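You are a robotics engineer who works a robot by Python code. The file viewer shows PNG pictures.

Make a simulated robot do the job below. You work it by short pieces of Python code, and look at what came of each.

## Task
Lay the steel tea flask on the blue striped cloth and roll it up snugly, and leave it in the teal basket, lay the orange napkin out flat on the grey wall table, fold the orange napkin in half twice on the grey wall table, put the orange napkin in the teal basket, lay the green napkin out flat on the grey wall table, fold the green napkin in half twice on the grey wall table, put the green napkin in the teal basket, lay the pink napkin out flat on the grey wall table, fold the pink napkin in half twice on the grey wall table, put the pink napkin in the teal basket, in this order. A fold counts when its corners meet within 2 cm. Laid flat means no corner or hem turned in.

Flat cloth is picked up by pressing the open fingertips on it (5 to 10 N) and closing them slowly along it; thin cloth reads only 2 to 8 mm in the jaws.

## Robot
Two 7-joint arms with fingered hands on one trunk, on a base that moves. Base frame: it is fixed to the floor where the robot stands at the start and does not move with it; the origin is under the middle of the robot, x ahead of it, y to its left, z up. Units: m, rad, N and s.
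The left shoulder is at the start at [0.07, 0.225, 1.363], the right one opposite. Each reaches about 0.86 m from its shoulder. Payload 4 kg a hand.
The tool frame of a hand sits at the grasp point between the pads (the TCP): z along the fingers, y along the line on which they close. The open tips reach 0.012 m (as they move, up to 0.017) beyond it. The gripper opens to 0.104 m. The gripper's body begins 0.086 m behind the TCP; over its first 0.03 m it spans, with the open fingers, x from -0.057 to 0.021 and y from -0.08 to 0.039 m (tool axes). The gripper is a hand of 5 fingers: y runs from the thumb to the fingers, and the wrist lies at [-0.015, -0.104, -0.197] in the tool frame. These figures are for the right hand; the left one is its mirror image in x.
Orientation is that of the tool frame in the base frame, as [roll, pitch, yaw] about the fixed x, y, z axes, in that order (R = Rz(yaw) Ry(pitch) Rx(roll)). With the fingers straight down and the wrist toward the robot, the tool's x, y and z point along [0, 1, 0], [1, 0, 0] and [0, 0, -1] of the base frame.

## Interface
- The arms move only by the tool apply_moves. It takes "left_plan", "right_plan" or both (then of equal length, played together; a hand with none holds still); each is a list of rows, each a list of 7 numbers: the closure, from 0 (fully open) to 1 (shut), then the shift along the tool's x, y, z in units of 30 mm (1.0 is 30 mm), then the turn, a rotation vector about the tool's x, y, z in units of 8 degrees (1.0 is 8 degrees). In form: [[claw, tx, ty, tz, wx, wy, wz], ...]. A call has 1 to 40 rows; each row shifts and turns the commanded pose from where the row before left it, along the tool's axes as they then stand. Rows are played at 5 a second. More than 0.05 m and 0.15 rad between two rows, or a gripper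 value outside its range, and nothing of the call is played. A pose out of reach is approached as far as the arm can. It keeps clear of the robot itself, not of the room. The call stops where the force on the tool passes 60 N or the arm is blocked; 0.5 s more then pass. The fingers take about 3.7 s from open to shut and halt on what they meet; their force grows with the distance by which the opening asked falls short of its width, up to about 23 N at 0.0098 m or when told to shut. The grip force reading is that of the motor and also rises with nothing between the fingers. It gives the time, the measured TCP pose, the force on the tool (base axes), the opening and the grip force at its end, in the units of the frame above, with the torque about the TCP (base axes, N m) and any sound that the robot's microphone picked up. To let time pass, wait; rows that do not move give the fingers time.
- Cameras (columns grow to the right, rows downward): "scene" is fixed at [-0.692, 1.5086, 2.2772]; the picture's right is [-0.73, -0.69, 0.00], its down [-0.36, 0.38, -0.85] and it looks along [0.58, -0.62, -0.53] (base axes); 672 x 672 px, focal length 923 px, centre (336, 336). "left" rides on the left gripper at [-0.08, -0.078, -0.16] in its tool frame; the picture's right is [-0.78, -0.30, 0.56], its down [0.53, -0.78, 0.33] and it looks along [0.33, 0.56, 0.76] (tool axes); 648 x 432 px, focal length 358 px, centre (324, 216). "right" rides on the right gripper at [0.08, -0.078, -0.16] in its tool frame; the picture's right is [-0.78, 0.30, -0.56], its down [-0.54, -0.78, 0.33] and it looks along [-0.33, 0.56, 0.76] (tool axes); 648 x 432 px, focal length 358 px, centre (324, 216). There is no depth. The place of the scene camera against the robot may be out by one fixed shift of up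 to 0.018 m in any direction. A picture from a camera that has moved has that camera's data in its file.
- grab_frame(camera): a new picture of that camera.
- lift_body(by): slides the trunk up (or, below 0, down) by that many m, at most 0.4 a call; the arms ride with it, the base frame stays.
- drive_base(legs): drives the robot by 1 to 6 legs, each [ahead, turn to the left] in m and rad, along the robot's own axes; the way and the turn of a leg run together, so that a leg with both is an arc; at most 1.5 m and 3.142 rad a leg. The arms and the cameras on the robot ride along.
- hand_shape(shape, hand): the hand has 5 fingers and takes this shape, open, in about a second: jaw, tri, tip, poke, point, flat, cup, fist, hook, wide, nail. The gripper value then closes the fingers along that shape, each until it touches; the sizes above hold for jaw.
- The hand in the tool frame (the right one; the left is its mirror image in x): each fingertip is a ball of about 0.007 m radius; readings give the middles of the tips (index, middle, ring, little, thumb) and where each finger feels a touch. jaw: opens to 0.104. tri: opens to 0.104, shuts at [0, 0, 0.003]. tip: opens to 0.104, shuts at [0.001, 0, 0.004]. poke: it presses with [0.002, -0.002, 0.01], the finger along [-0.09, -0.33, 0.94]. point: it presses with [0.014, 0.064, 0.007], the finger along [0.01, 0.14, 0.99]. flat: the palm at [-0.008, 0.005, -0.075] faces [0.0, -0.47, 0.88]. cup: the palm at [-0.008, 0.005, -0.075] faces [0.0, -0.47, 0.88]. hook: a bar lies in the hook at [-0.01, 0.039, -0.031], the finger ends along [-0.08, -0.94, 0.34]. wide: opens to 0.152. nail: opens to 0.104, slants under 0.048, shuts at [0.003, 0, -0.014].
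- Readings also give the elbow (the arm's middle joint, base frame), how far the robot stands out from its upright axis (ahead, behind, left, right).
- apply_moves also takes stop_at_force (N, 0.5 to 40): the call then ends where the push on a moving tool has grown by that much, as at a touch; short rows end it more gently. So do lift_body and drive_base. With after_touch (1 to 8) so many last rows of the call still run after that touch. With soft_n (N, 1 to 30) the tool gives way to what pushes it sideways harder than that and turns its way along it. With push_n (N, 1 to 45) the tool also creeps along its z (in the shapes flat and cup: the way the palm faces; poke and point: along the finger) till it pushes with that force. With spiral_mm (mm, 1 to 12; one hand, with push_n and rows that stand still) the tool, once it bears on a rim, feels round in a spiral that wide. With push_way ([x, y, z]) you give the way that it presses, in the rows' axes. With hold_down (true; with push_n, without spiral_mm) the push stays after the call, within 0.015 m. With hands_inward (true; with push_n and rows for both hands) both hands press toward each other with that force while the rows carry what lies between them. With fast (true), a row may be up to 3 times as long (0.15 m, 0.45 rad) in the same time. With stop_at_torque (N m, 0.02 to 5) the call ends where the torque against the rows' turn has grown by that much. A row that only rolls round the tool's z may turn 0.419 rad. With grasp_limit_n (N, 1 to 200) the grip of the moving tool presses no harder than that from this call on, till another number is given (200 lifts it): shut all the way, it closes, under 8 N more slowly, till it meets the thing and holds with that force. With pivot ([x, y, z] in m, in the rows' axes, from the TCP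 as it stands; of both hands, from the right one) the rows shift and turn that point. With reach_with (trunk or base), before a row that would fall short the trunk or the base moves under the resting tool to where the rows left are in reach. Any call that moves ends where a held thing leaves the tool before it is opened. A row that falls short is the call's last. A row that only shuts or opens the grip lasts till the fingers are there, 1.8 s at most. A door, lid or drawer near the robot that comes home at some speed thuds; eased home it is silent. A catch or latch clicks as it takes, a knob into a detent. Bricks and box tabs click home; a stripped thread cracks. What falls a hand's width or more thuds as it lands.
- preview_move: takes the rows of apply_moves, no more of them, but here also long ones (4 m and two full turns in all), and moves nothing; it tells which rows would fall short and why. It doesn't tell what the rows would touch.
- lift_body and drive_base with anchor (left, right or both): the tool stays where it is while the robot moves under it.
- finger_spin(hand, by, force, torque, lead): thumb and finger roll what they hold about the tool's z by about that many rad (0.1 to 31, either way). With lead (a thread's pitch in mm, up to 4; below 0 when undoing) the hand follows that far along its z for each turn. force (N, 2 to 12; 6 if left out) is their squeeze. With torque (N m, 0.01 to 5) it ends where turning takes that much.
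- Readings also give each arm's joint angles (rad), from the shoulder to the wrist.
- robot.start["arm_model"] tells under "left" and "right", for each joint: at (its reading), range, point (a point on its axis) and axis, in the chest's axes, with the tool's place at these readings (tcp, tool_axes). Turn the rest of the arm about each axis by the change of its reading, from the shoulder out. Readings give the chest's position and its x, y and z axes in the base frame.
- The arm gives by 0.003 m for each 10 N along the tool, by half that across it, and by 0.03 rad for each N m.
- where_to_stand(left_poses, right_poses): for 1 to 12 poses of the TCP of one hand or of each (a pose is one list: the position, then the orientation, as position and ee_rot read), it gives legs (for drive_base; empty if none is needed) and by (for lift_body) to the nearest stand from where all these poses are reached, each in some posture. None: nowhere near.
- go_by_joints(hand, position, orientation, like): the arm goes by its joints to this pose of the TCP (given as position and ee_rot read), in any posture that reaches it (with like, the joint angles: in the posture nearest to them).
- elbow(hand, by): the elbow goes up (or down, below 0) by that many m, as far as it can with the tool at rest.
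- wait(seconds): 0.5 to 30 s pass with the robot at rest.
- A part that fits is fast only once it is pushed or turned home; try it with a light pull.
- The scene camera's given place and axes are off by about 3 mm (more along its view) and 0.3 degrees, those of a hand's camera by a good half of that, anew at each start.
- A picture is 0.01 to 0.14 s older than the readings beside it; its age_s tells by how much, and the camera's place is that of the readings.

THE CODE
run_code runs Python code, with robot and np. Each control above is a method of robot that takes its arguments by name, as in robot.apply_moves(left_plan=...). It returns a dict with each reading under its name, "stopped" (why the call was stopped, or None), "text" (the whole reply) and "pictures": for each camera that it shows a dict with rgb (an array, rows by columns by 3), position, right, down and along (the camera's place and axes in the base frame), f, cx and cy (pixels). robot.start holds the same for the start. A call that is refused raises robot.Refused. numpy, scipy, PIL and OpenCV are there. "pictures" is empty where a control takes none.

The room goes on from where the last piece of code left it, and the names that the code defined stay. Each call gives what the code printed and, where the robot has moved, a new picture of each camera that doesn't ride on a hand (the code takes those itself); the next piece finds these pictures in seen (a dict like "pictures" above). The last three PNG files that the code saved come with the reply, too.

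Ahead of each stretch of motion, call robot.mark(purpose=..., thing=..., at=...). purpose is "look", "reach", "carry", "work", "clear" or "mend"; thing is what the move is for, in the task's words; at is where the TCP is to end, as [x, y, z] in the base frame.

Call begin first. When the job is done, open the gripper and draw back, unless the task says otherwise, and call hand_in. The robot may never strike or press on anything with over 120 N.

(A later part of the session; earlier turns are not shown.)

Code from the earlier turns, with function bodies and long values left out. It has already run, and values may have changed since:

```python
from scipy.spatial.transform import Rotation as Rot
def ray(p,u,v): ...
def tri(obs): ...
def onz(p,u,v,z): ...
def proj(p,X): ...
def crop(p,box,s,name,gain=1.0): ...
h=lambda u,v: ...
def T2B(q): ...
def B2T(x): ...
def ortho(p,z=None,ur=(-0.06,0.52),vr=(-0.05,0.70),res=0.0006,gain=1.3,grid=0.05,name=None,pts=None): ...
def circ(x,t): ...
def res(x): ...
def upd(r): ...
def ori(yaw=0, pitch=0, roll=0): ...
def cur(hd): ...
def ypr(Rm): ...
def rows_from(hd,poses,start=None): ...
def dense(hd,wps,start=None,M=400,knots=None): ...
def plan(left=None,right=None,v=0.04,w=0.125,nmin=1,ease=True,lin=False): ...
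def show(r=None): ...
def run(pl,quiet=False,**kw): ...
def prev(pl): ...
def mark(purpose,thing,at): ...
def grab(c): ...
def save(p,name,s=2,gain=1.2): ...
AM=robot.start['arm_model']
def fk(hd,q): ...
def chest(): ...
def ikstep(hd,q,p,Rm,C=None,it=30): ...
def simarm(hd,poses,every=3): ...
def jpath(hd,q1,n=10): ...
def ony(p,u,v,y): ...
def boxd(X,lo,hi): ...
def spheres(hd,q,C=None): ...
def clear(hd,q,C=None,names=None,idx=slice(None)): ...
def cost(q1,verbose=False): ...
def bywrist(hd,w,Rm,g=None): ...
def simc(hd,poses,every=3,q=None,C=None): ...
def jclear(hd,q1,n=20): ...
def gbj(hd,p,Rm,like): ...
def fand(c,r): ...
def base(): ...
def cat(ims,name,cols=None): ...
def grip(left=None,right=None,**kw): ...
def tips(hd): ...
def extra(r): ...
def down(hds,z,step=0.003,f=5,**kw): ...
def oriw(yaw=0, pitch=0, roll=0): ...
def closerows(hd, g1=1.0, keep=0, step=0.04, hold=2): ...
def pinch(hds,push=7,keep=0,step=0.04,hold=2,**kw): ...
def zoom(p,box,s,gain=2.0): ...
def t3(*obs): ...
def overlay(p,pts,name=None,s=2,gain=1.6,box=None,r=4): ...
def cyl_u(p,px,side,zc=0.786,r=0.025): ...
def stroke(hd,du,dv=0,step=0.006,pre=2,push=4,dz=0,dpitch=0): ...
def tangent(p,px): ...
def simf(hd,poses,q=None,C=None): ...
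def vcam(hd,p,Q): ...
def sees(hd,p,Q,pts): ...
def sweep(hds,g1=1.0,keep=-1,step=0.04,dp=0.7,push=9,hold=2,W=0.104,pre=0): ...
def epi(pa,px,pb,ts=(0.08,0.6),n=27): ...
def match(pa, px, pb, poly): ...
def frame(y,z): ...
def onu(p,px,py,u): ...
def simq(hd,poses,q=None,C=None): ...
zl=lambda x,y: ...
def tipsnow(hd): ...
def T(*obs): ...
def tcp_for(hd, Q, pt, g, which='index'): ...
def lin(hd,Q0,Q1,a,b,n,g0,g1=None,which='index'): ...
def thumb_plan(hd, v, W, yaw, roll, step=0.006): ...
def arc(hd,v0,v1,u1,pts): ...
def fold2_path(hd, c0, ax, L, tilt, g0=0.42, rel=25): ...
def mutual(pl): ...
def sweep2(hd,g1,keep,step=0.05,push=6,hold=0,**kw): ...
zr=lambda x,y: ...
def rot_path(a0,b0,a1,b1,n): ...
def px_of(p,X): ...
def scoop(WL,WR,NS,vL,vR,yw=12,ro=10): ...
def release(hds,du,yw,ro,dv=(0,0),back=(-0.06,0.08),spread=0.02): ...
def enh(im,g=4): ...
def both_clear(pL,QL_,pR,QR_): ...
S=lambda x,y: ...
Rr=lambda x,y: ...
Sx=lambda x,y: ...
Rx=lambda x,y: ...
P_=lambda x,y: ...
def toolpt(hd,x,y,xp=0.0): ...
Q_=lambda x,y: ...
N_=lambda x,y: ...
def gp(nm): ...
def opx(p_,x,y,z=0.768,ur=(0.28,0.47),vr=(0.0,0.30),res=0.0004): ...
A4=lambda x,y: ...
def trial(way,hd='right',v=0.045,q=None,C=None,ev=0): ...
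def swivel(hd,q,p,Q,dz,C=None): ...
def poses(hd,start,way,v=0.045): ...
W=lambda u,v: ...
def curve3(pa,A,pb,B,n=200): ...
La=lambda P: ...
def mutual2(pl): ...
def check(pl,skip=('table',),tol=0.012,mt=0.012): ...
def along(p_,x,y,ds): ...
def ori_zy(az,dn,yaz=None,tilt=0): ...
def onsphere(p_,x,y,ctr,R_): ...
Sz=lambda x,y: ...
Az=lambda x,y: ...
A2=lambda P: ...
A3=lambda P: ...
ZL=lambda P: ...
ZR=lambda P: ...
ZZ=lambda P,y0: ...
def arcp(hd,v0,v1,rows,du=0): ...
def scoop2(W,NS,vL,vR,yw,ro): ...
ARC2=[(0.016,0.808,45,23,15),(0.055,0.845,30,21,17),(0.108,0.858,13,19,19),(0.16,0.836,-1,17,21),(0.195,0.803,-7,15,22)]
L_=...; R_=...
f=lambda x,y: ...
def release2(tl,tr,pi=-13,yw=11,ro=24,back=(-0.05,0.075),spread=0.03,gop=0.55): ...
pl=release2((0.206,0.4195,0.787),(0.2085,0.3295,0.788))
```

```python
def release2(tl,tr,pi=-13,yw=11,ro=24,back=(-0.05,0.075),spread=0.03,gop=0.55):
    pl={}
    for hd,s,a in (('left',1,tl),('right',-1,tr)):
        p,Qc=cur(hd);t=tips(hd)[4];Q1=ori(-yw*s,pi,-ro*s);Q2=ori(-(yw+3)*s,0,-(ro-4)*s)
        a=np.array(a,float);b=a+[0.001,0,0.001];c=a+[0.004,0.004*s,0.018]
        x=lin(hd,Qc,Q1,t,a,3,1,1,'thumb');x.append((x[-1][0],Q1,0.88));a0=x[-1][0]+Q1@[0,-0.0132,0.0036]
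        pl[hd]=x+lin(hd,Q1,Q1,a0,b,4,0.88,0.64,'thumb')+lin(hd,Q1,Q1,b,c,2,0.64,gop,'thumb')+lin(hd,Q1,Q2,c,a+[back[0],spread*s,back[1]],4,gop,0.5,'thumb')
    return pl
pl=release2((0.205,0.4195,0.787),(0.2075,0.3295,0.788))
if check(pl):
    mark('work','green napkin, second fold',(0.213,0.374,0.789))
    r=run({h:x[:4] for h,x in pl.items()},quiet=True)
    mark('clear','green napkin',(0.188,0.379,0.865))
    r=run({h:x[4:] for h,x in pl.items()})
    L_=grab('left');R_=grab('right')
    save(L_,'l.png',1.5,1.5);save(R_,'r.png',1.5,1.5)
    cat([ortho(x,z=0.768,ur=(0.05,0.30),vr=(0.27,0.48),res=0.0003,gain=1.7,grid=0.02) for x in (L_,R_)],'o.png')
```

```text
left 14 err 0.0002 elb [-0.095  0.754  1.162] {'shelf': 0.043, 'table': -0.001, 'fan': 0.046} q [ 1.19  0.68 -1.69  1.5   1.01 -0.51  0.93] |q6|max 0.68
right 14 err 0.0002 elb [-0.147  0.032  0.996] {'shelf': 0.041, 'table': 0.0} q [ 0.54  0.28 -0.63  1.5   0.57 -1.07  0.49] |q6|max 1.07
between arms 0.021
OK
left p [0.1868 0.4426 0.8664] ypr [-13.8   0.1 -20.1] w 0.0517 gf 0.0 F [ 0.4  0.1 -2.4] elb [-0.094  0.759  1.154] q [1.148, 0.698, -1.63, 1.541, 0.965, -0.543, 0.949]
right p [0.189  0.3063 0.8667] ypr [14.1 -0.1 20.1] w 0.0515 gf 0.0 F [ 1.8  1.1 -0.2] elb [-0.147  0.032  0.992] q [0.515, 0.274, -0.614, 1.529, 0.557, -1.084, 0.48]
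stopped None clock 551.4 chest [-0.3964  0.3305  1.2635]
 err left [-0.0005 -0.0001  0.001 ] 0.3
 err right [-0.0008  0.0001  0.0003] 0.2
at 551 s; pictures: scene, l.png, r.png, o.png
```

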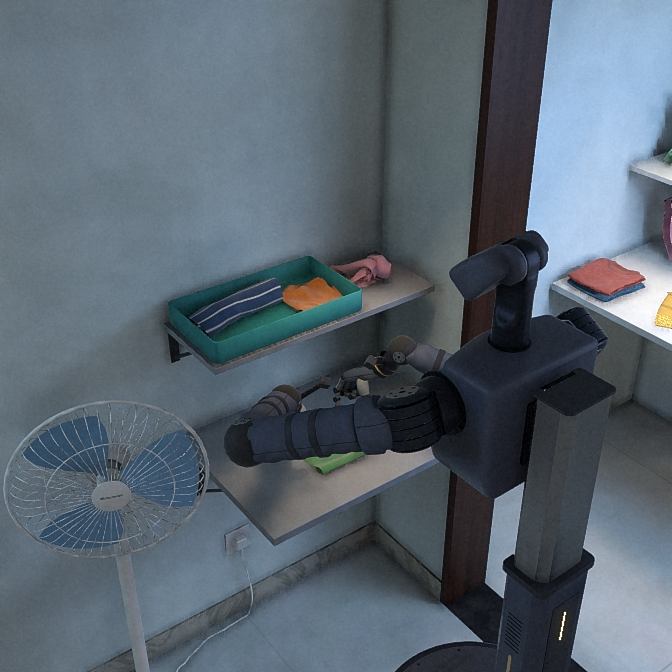

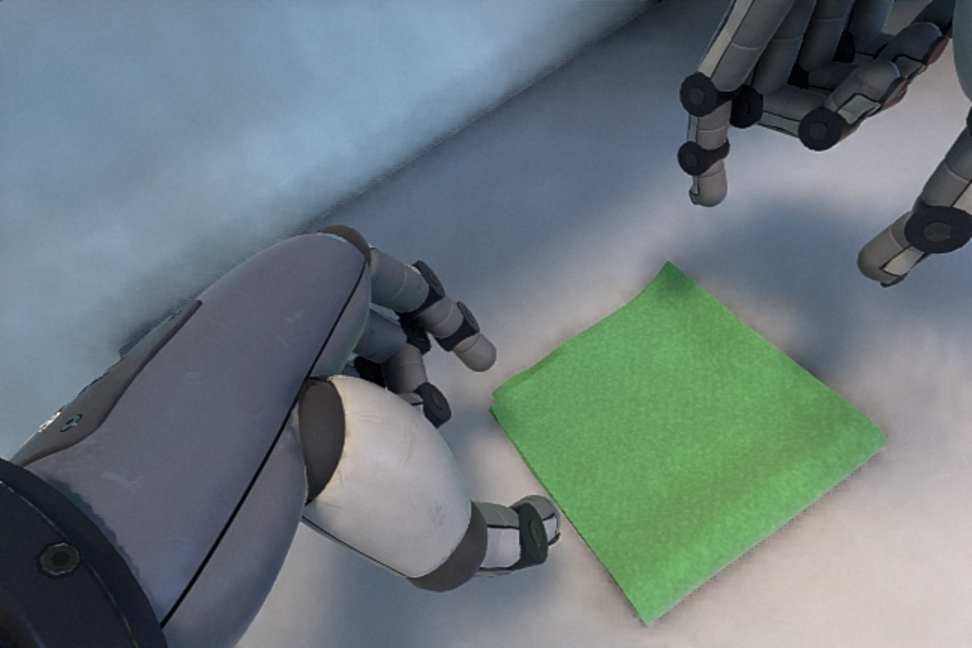

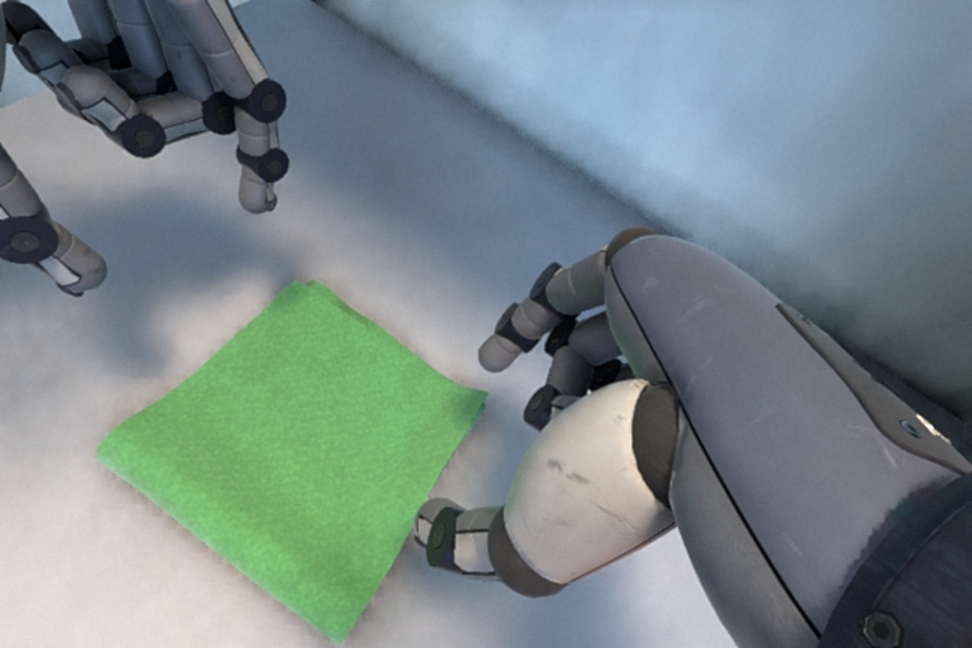

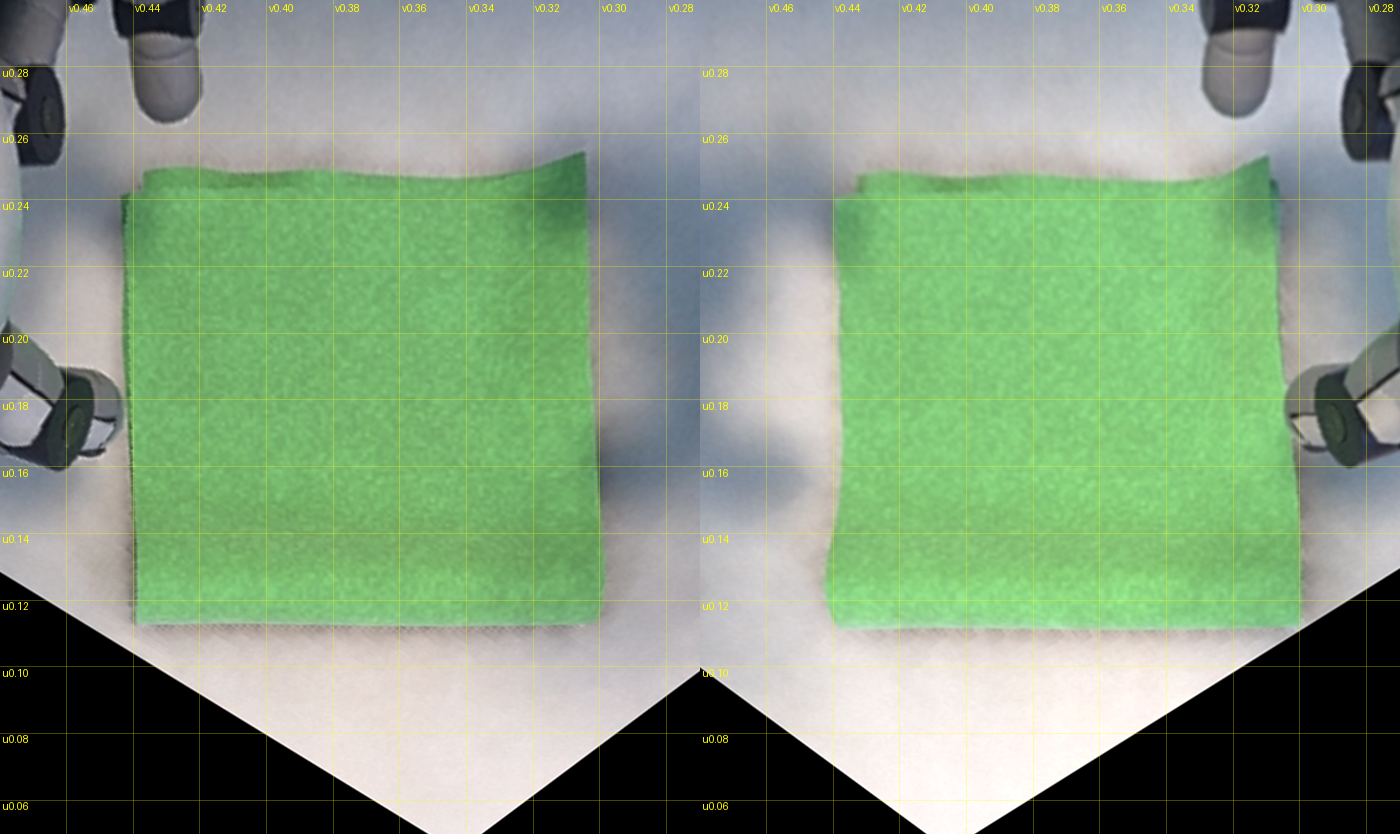

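```python
r=upd(robot.wait(seconds=1.5))
GL,GRp=grab('left'),grab('right');S_=grab('scene')
print('top far-right',T((GL,*f(669,261)),(GRp,*f(488,392))),'top far-left',T((GL,*f(494,404)),(GRp,*f(295,281))),'inner',T((GL,*f(493,393)),(GRp,*f(313,280))))
print('lower far-right',B2T(onz(GRp,*f(485,403),0.766)))
cat([zoom(S_,(150,230,450,390),5,1.8)],'z.png')
for n in ('O1','O3','P3','R'):
    x=globals().get(n);print(n,type(x),list(x.keys()) if isinstance(x,dict) else None)
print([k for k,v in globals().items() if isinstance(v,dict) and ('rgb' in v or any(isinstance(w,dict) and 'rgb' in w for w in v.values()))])
```

```text
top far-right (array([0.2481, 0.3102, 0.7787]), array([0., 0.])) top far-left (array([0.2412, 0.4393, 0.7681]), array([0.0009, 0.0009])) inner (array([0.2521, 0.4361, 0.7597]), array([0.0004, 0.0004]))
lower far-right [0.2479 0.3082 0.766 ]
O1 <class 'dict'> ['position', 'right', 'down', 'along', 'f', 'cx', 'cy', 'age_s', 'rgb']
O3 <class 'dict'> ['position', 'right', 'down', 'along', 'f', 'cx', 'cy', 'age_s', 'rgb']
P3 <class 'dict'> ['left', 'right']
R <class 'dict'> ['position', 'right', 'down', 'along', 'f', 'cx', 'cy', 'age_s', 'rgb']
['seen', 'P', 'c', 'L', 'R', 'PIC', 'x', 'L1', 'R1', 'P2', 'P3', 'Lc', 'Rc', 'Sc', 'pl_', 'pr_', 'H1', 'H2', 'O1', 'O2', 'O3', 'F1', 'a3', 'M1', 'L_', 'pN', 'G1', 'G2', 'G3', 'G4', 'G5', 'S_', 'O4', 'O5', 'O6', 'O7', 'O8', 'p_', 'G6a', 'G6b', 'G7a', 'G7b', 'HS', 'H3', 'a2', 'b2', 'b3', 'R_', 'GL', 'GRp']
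at 553 s; pictures: scene, z.png
```

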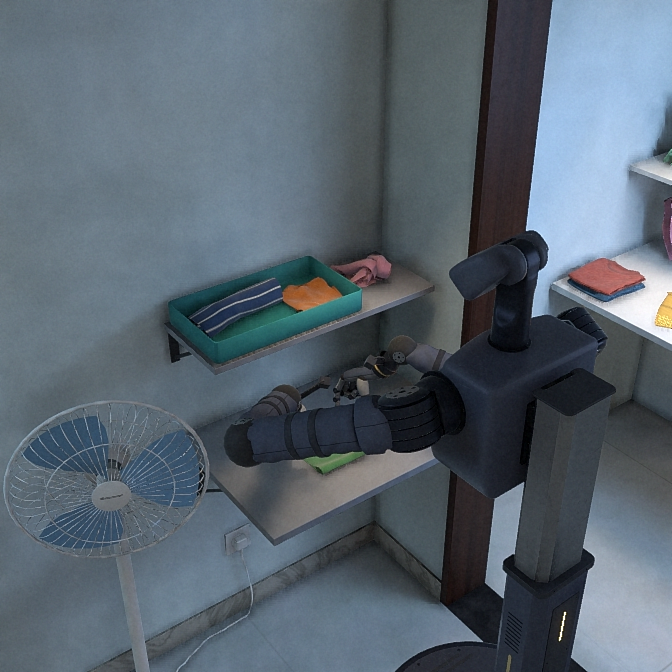

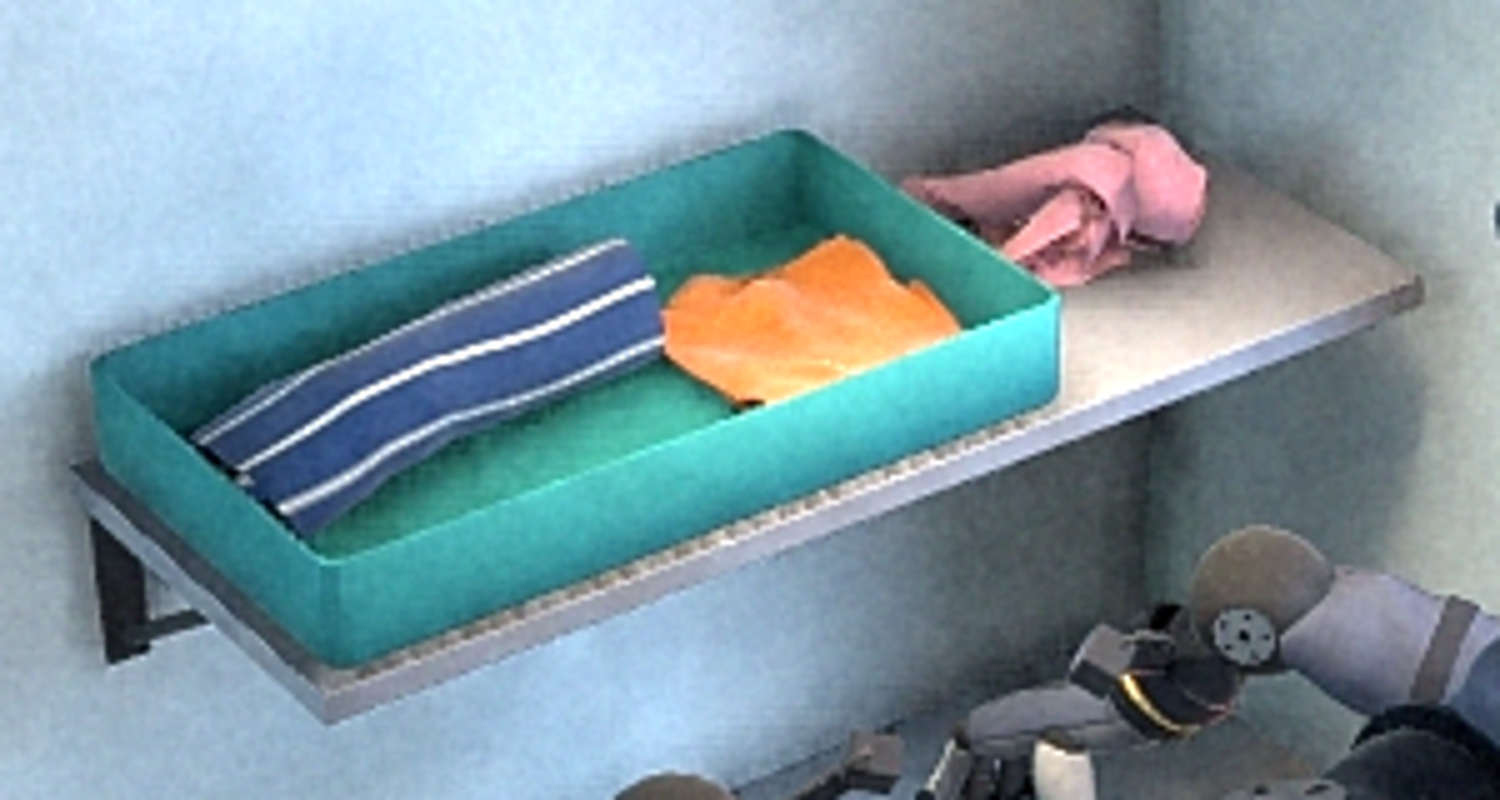

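```python
ims=[]
for n in ('O1','O3','O5','O6','O7','O8'):
    x=globals()[n];print(n,B2T(x['position']).round(3))
    ims.append(ortho(x,z=1.116,ur=(0.2,0.48),vr=(0.2,0.68),res=0.0008,gain=1.6,grid=0.05))
cat(ims,'o.png',3)
ortho(S_,z=1.128,ur=(0.2,0.50),vr=(0.0,0.68),res=0.0005,gain=1.6,name='s.png')
```

```text
O1 [0.207 0.393 1.406]
O3 [0.315 0.392 1.378]
O5 [0.338 0.415 1.304]
O6 [0.327 0.439 1.366]
O7 [0.329 0.421 1.355]
O8 [0.271 0.401 1.364]
at 553 s; pictures: o.png, s.png
```

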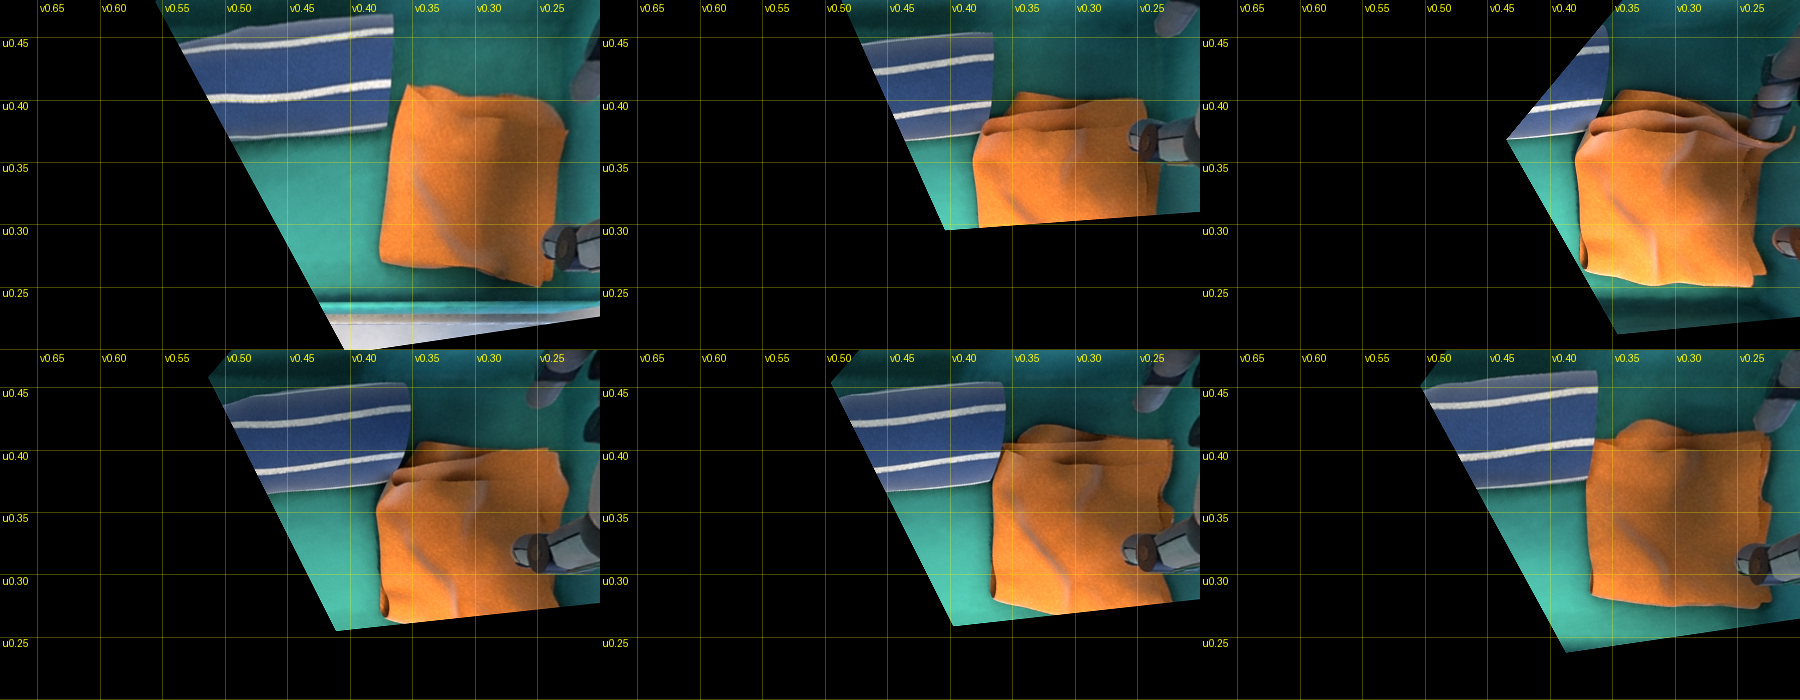

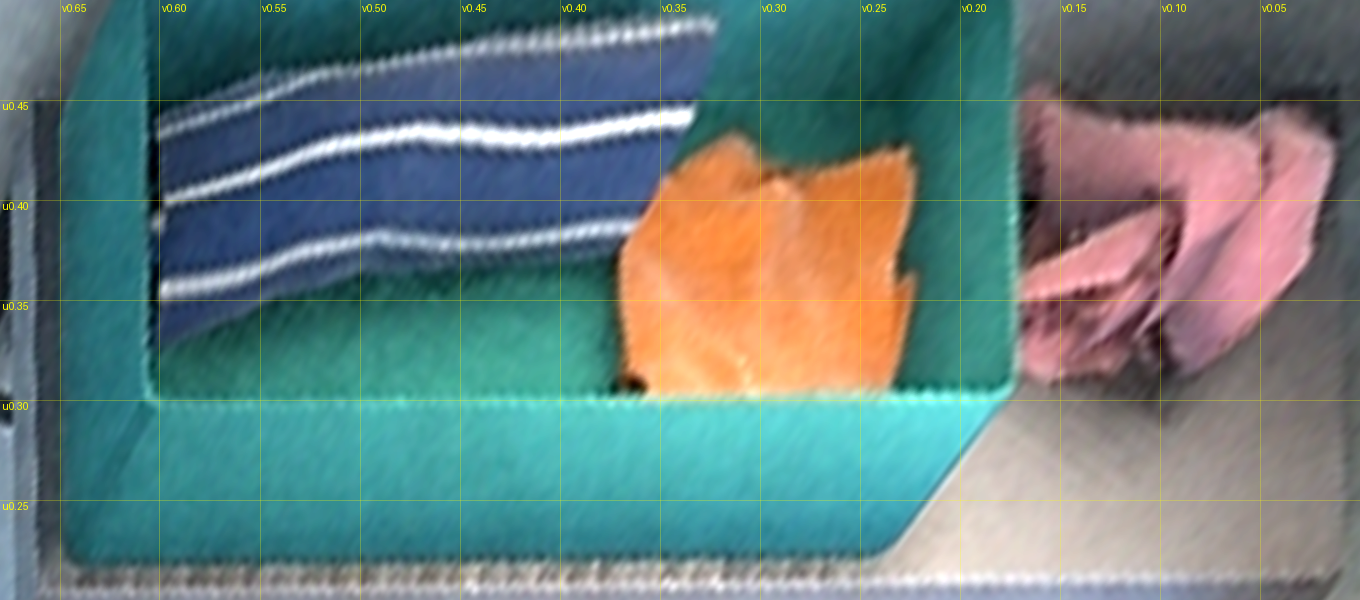

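```python
QI=ori(10,-6,10)
tI=tcp_for('right',QI,(0.138,0.370,0.786),0.5)
pl=plan(left=[((0.09,0.50,0.885),ori(-18,8,-15),0.5),((-0.04,0.56,0.87),ori(-25,20,-10),0.5)],
        right=[(tI+[0.015,-0.008,0.035],ori(11,-4,13),0.5),(tI,QI,0.5)],v=0.035)
if check(pl) and prev(pl):
    mark('reach','green napkin',tI)
    r=run(pl)
    print(tips('right')[[0,4]])
    r=down('right',cur('right')[0][2]-0.018,f=5)
    print(tips('right')[[0,4]])
    L_=grab('left');R_=grab('right')
    save(L_,'l.png',1.5,1.5);save(R_,'r.png',1.5,1.5)
```

```text
left 9 err 0.0002 elb [-0.318  0.878  1.19 ] {'fan': 0.052} q [ 0.28  1.39 -1.23  2.23 -0.66 -0.4   1.87] |q6|max 0.57
right 9 err 0.0002 elb [-0.186  0.08   0.966] {'table': 0.015} q [ 0.4   0.13 -0.79  1.53  0.18 -1.19  0.71] |q6|max 1.2
between arms 0.073
OK
9 rows: ['every row is in reach']
left p [-0.0397  0.5602  0.8694] ypr [-25.2  20.  -10.3] w 0.0517 gf 0.1 F [ 0.9  0.3 -0.9] elb [-0.314  0.879  1.192] q [0.25, 1.396, -1.218, 2.236, -0.712, -0.403, 1.909]
right p [0.1067 0.3637 0.7928] ypr [10.  -6.1 10.1] w 0.0517 gf 0.0 F [ 2.8 -0.4  0.7] elb [-0.173  0.068  0.97 ] q [0.422, 0.173, -0.852, 1.552, 0.201, -1.187, 0.77]
stopped None clock 555.8 chest [-0.396   0.3305  1.2638]
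 err left [ 0.0003  0.0002 -0.0006] 0.3
 err right [ 0.0005  0.0005 -0.0001] 0.2
[[0.1375 0.3702 0.7853]
 [0.0731 0.3581 0.7935]]
left p [-0.0399  0.5604  0.8695] ypr [-25.2  20.  -10.3] w 0.0517 gf 0.0 F [ 1.1  0.1 -0.9] elb [-0.314  0.879  1.192] q [0.248, 1.396, -1.218, 2.236, -0.714, -0.401, 1.911]
right p [0.1078 0.3634 0.7764] ypr [10.  -6.  10.1] w 0.0515 gf 0.0 F [-0.9  0.3  2.9] elb [-0.176  0.071  0.969] q [0.414, 0.168, -0.857, 1.503, 0.188, -1.136, 0.766]
stopped None clock 557.5 chest [-0.3964  0.3305  1.2639]
 err right [ 0.0011 -0.0003  0.0016] 0.1
[[0.1386 0.3698 0.7689]
 [0.0741 0.3578 0.777 ]]
at 557 s; pictures: scene, l.png, r.png
```

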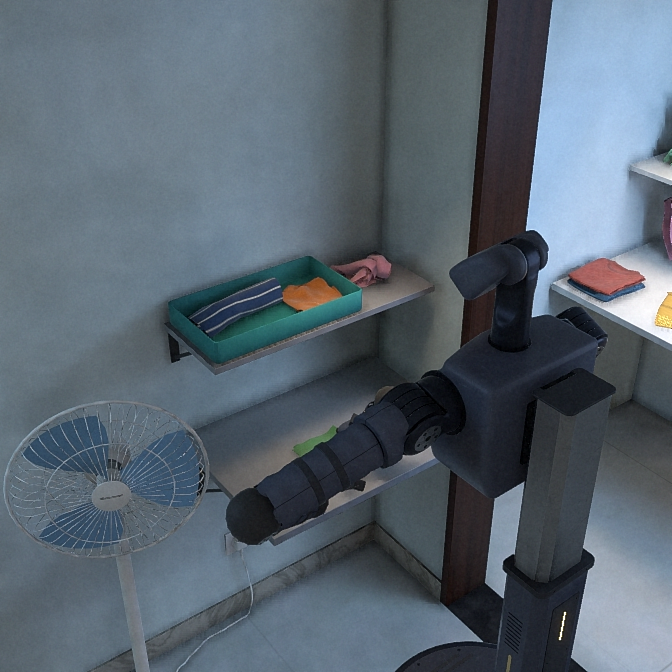

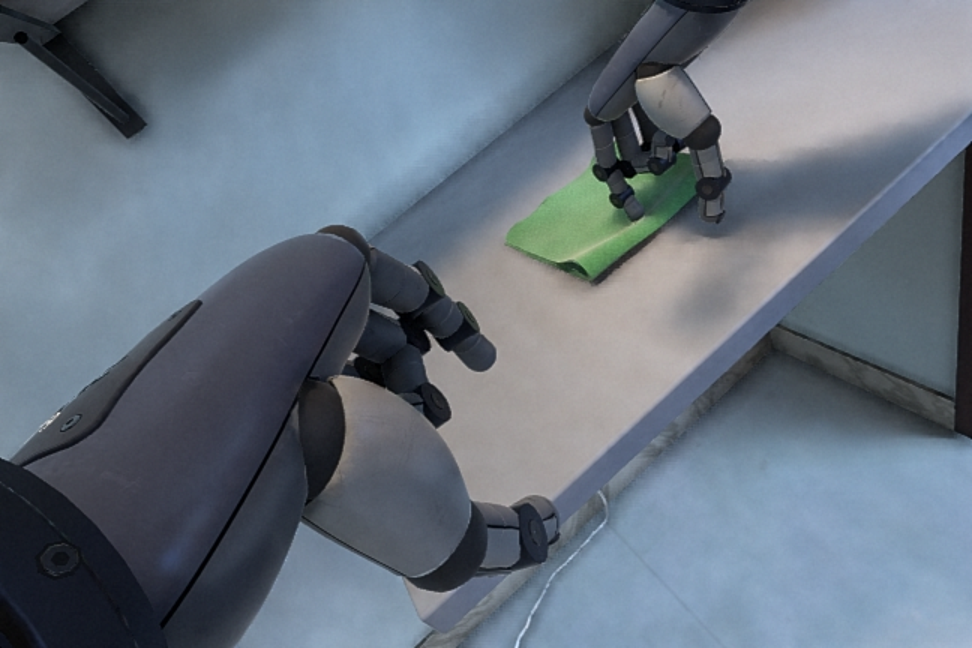

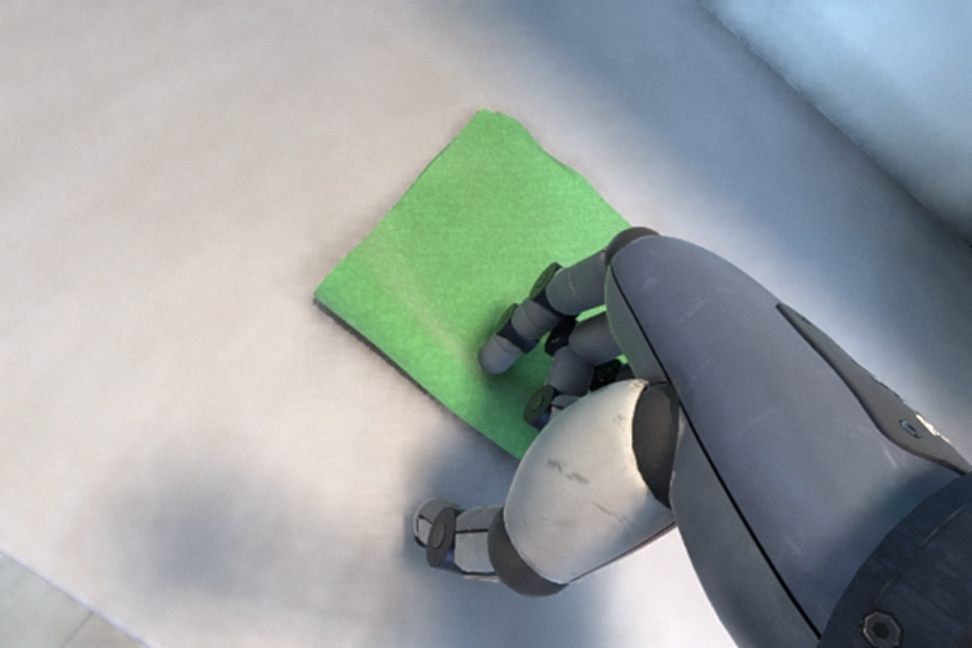

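```python
mark('work','green napkin, slide to the table edge',cur('right')[0]+[-0.134,-0.004,0])
r=stroke('right',-0.134,dv=-0.004,step=0.008,pre=2,push=6)
print(tips('right')[[0,4]])
L_=grab('left');R_=grab('right')
save(L_,'l.png',1.5,1.5);save(R_,'r.png',1.5,1.5)
cat([ortho(x,z=0.768,ur=(-0.07,0.16),vr=(0.26,0.48),res=0.0003,gain=1.7,grid=0.02) for x in (L_,R_)],'o.png')
```

```text
left p [-0.04    0.5604  0.8694] ypr [-25.2  20.  -10.3] w 0.0517 gf 0.0 F [ 1.5 -0.  -0.7] elb [-0.314  0.879  1.192] q [0.248, 1.396, -1.218, 2.236, -0.714, -0.401, 1.911]
right p [-0.0261  0.3597  0.7764] ypr [10.1 -5.4 10.1] w 0.0522 gf 0.0 F [0.4 0.1 3.7] elb [-0.271  0.037  0.945] q [0.112, 0.267, -0.934, 1.892, -0.056, -1.246, 0.902]
stopped None clock 561.8 chest [-0.3964  0.3305  1.2638]
 err right [0.0001 0.0004 0.    ] 0.6
['left_ft_torque: [-0.11, 0.03, -0.24]', 'left_shape: tip', 'left_fingertips: [[0.0005, 0.0327, 0.0039], [0.009, -0.0041, -0.0468], [0.0252, -0.0066, -0.0552], [0.0364, -0.0078, -0.0618], [0.0, -0.0341, 0.0028]]', 'right_ft_torque: [0.11, -0.32, -0.1]', 'right_shape: tip', 'right_fingertips: [[0.0005, 0.0328, 0.0042], [-0.0086, -0.0039, -0.0467], [-0.0253, -0.0067, -0.0552], [-0.036, -0.0078, -0.0619], [0.0005, -0.034, 0.003]]']
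[[ 0.0053  0.3671  0.7694]
 [-0.0598  0.3542  0.7767]]
at 562 s; pictures: scene, l.png, r.png, o.png
```

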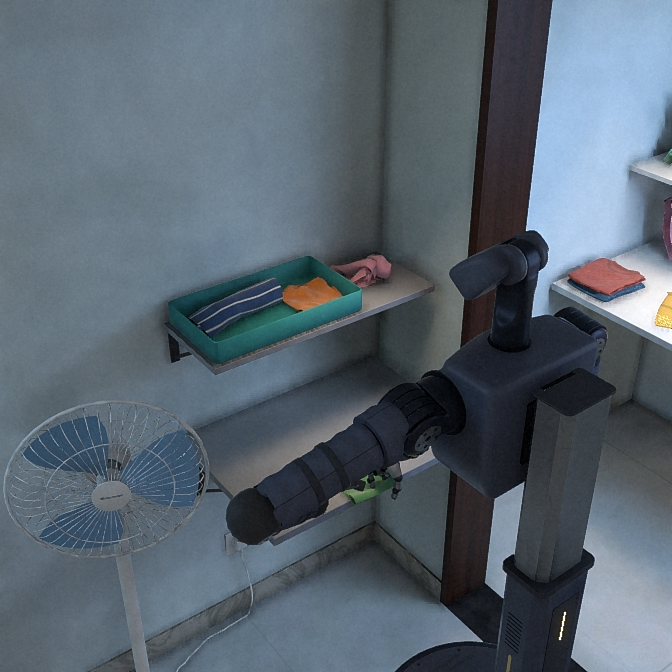

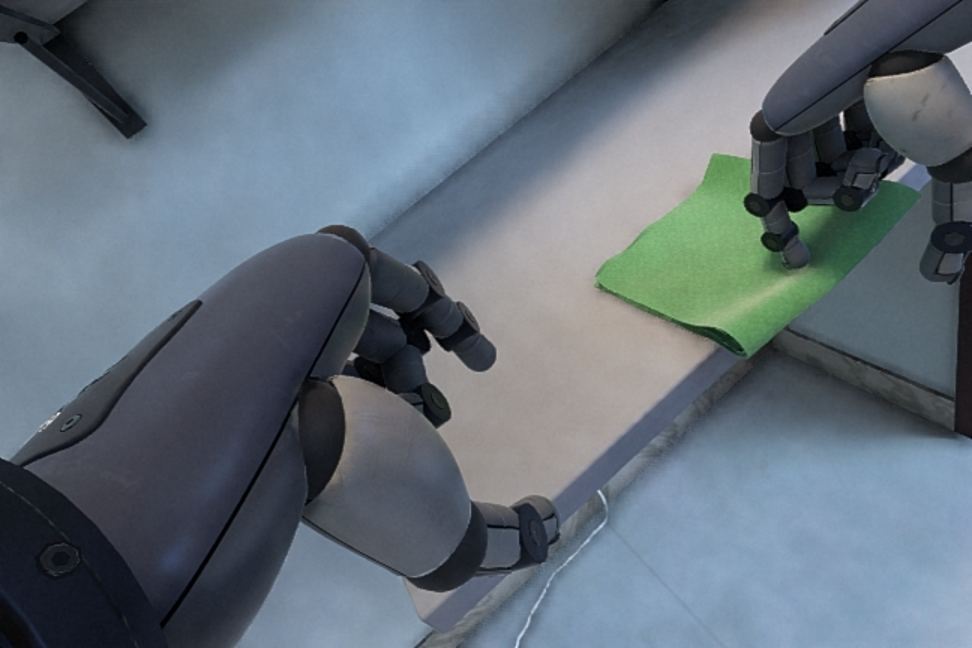

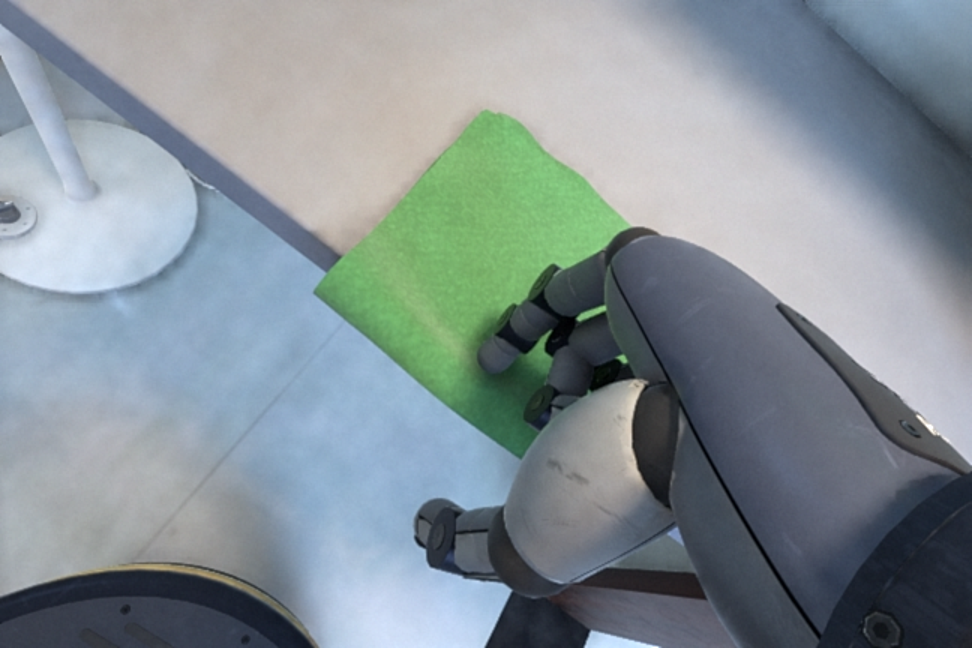

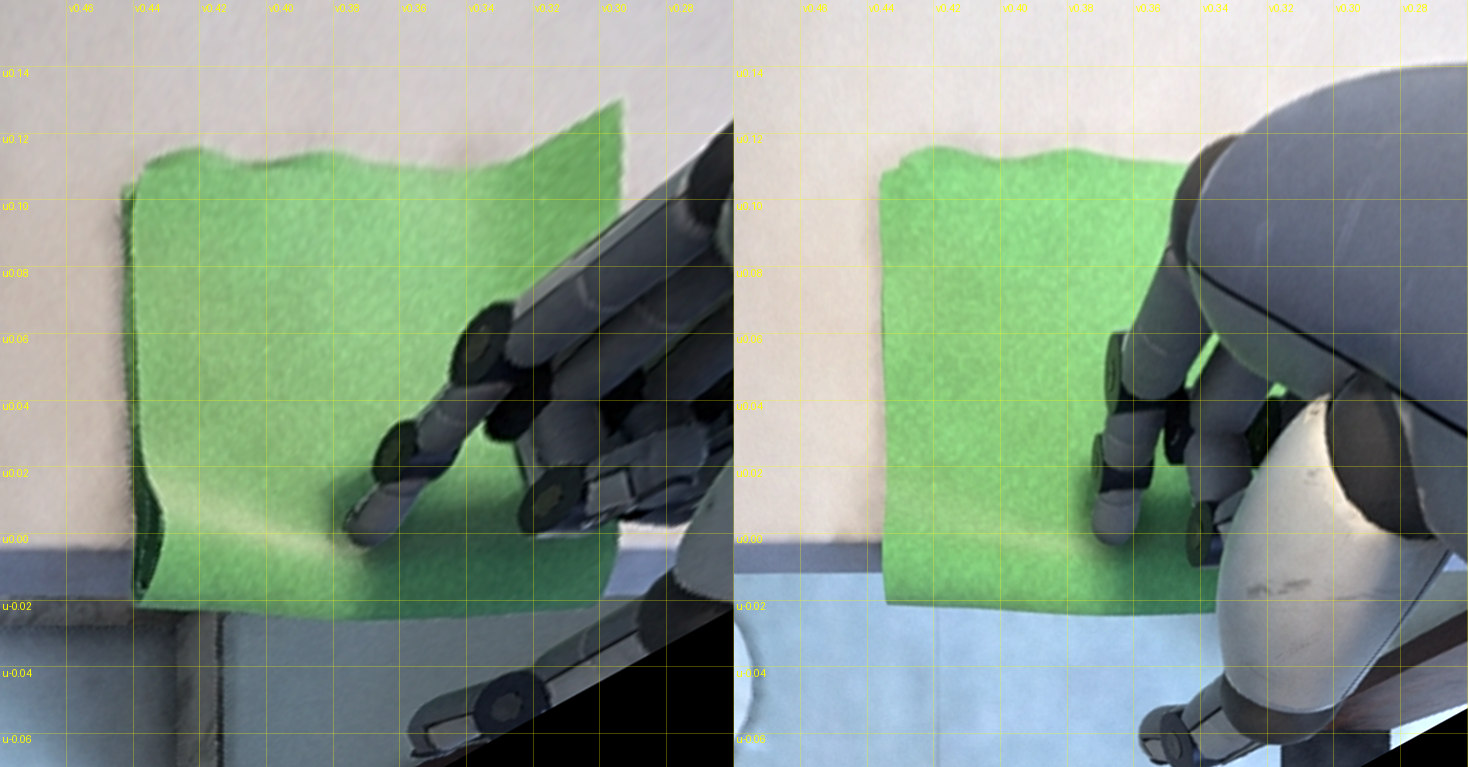

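```python
def oy(yaw,pitch,psi,roll=0): return ori(yaw,pitch,roll)@Rot.from_euler('y',psi,degrees=True).as_matrix()
def Cmove(du=0,dth=0,dz=0,dv=0):
    cp,cR=chest();Rz=Rot.from_euler('z',dth,degrees=True).as_matrix();return cp+[du,dv,dz],Rz@cR
def rep(tag,hd,ps,q,C):
    Qs,e,el,mn=simq(hd,ps,q,C);print(tag,len(Qs),'err',round(e,4),'elb',el.round(3),{k:x for k,x in mn.items() if x<0.06},'q',Qs[-1].round(2),'q6',Qs[:,5].min().round(2),Qs[:,5].max().round(2),'q4',Qs[:,3].min().round(2),Qs[:,3].max().round(2));return Qs[-1]
print(AM['right']['range'])
for psi in (0,-10):
  for D,dz in ((0.095,0),(0.13,0),(0.13,0.05)):
    print('psi',psi,'D',D,dz)
    st=cur('right')
    w1=[((-0.02,0.367,0.76),oy(0,46,psi)),((-0.002,0.367,0.776),oy(0,55,psi))]
    q=rep('pick','right',poses('right',st,w1),None,None)
    w2=[((0.015,0.365,0.825),oy(0,53,psi)),((0.055,0.36,0.895),oy(3,49,psi)),((0.085,0.355,1.0),oy(10,45,psi)),((0.10,0.35,1.15),oy(25,40,psi)),((0.12,0.35,1.28),oy(45,35,psi)),((0.305-D,0.375,1.32),oy(75,25,psi))]
    q=rep('lift','right',poses('right',w1[-1],w2),q,None)
    C=Cmove(D,0,dz)
    w3=[((0.305,0.38,1.28),oy(90,18,psi)),((0.305,0.385,1.245),oy(90,15,psi)),((0.305,0.45,1.22),oy(90,10,psi)),((0.305,0.50,1.17),oy(90,3,psi)),((0.305,0.53,1.135),oy(90,-3,psi)),((0.305,0.555,1.135),oy(90,-3,psi))]
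    q=rep('lay','right',poses('right',(np.array(w2[-1][0])+[D,0,dz],w2[-1][1]),w3),q,C)
```

```text
[[-1.15192, 2.96706], [-0.40143, 2.56563], [-2.56563, 2.56563], [0.03491, 2.51327], [-2.86234, 2.86234], [-2.00713, 2.00713], [-3.00197, 3.00197]]
psi 0 D 0.095 0
pick 14 err 0.0 elb [-0.328  0.09   0.933] {'table': 0.002} q [-0.03  0.11 -1.18  1.31 -1.72 -1.23  1.97] q6 -1.23 -1.01 q4 1.31 1.88
lift 36 err 0.0 elb [-0.001  0.098  1.222] {'table': 0.014} q [ 1.38  0.07 -0.39  1.21  1.3  -1.53 -0.43] q6 -1.53 -0.99 q4 1.21 2.34
lay 19 err 0.0963 elb [0.059 0.255 1.307] {'shelf': 0.008, 'basket': -0.031} q [ 1.48 -0.37 -0.78  0.54  1.21 -1.43 -0.75] q6 -1.67 -1.41 q4 0.19 1.14
psi 0 D 0.13 0
pick 14 err 0.0 elb [-0.328  0.09   0.933] {'table': 0.002} q [-0.03  0.11 -1.18  1.31 -1.72 -1.23  1.97] q6 -1.23 -1.01 q4 1.31 1.88
lift 36 err 0.0 elb [-0.004  0.09   1.204] {'table': 0.014} q [ 1.33  0.1  -0.38  1.39  1.29 -1.56 -0.31] q6 -1.56 -0.99 q4 1.39 2.34
lay 19 err 0.0146 elb [0.096 0.256 1.264] {'shelf': 0.009, 'basket': -0.03} q [ 1.52 -0.4  -0.79  0.46  1.23 -1.43 -0.77] q6 -1.69 -1.43 q4 0.46 1.33
psi 0 D 0.13 0.05
pick 14 err 0.0 elb [-0.328  0.09   0.933] {'table': 0.002} q [-0.03  0.11 -1.18  1.31 -1.72 -1.23  1.97] q6 -1.23 -1.01 q4 1.31 1.88
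lift 36 err 0.0 elb [-0.004  0.09   1.204] {'table': 0.014} q [ 1.33  0.1  -0.38  1.39  1.29 -1.56 -0.31] q6 -1.56 -0.99 q4 1.39 2.34
lay 20 err 0.0036 elb [0.094 0.255 1.277] {'shelf': 0.009, 'basket': -0.03} q [ 1.4  -0.4  -0.78  0.52  1.14 -1.39 -0.78] q6 -1.65 -1.39 q4 0.52 1.36
psi -10 D 0.095 0
pick 15 err 0.0 elb [-0.314  0.119  0.933] {'table': 0.002} q [ 0.02  0.02 -1.23  1.21 -1.64 -1.41  1.85] q6 -1.41 -1.15 q4 1.21 1.88
lift 36 err 0.0 elb [-0.006  0.129  1.195] {'table': 0.014} q [ 1.3  -0.03 -0.25  1.37  1.01 -1.6  -0.47] q6 -1.69 -1.19 q4 1.3 2.32
lay 19 err 0.0254 elb [0.062 0.255 1.261] {'shelf': 0.009, 'basket': -0.028} q [ 1.51 -0.4  -0.71  0.45  1.05 -1.34 -0.87] q6 -1.7 -1.34 q4 0.45 1.32
psi -10 D 0.13 0
pick 15 err 0.0 elb [-0.314  0.119  0.933] {'table': 0.002} q [ 0.02  0.02 -1.23  1.21 -1.64 -1.41  1.85] q6 -1.41 -1.15 q4 1.21 1.88
lift 36 err 0.0 elb [-0.01   0.129  1.179] {'table': 0.014} q [ 1.25 -0.03 -0.25  1.53  1.01 -1.66 -0.38] q6 -1.69 -1.19 q4 1.3 2.32
lay 19 err 0.0 elb [0.093 0.252 1.21 ] {'shelf': 0.01, 'basket': -0.027} q [ 1.33 -0.4  -0.64  0.8   0.87 -1.48 -0.71] q6 -1.74 -1.48 q4 0.8 1.49
psi -10 D 0.13 0.05
pick 15 err 0.0 elb [-0.314  0.119  0.933] {'table': 0.002} q [ 0.02  0.02 -1.23  1.21 -1.64 -1.41  1.85] q6 -1.41 -1.15 q4 1.21 1.88
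lift 36 err 0.0 elb [-0.01   0.129  1.179] {'table': 0.014} q [ 1.25 -0.03 -0.25  1.53  1.01 -1.66 -0.38] q6 -1.69 -1.19 q4 1.3 2.32
lay 20 err 0.0 elb [0.087 0.248 1.227] {'shelf': 0.01, 'basket': -0.027} q [ 1.22 -0.38 -0.67  0.84  0.83 -1.43 -0.74] q6 -1.7 -1.43 q4 0.84 1.52
at 562 s; pictures: none, as the robot has not moved
```

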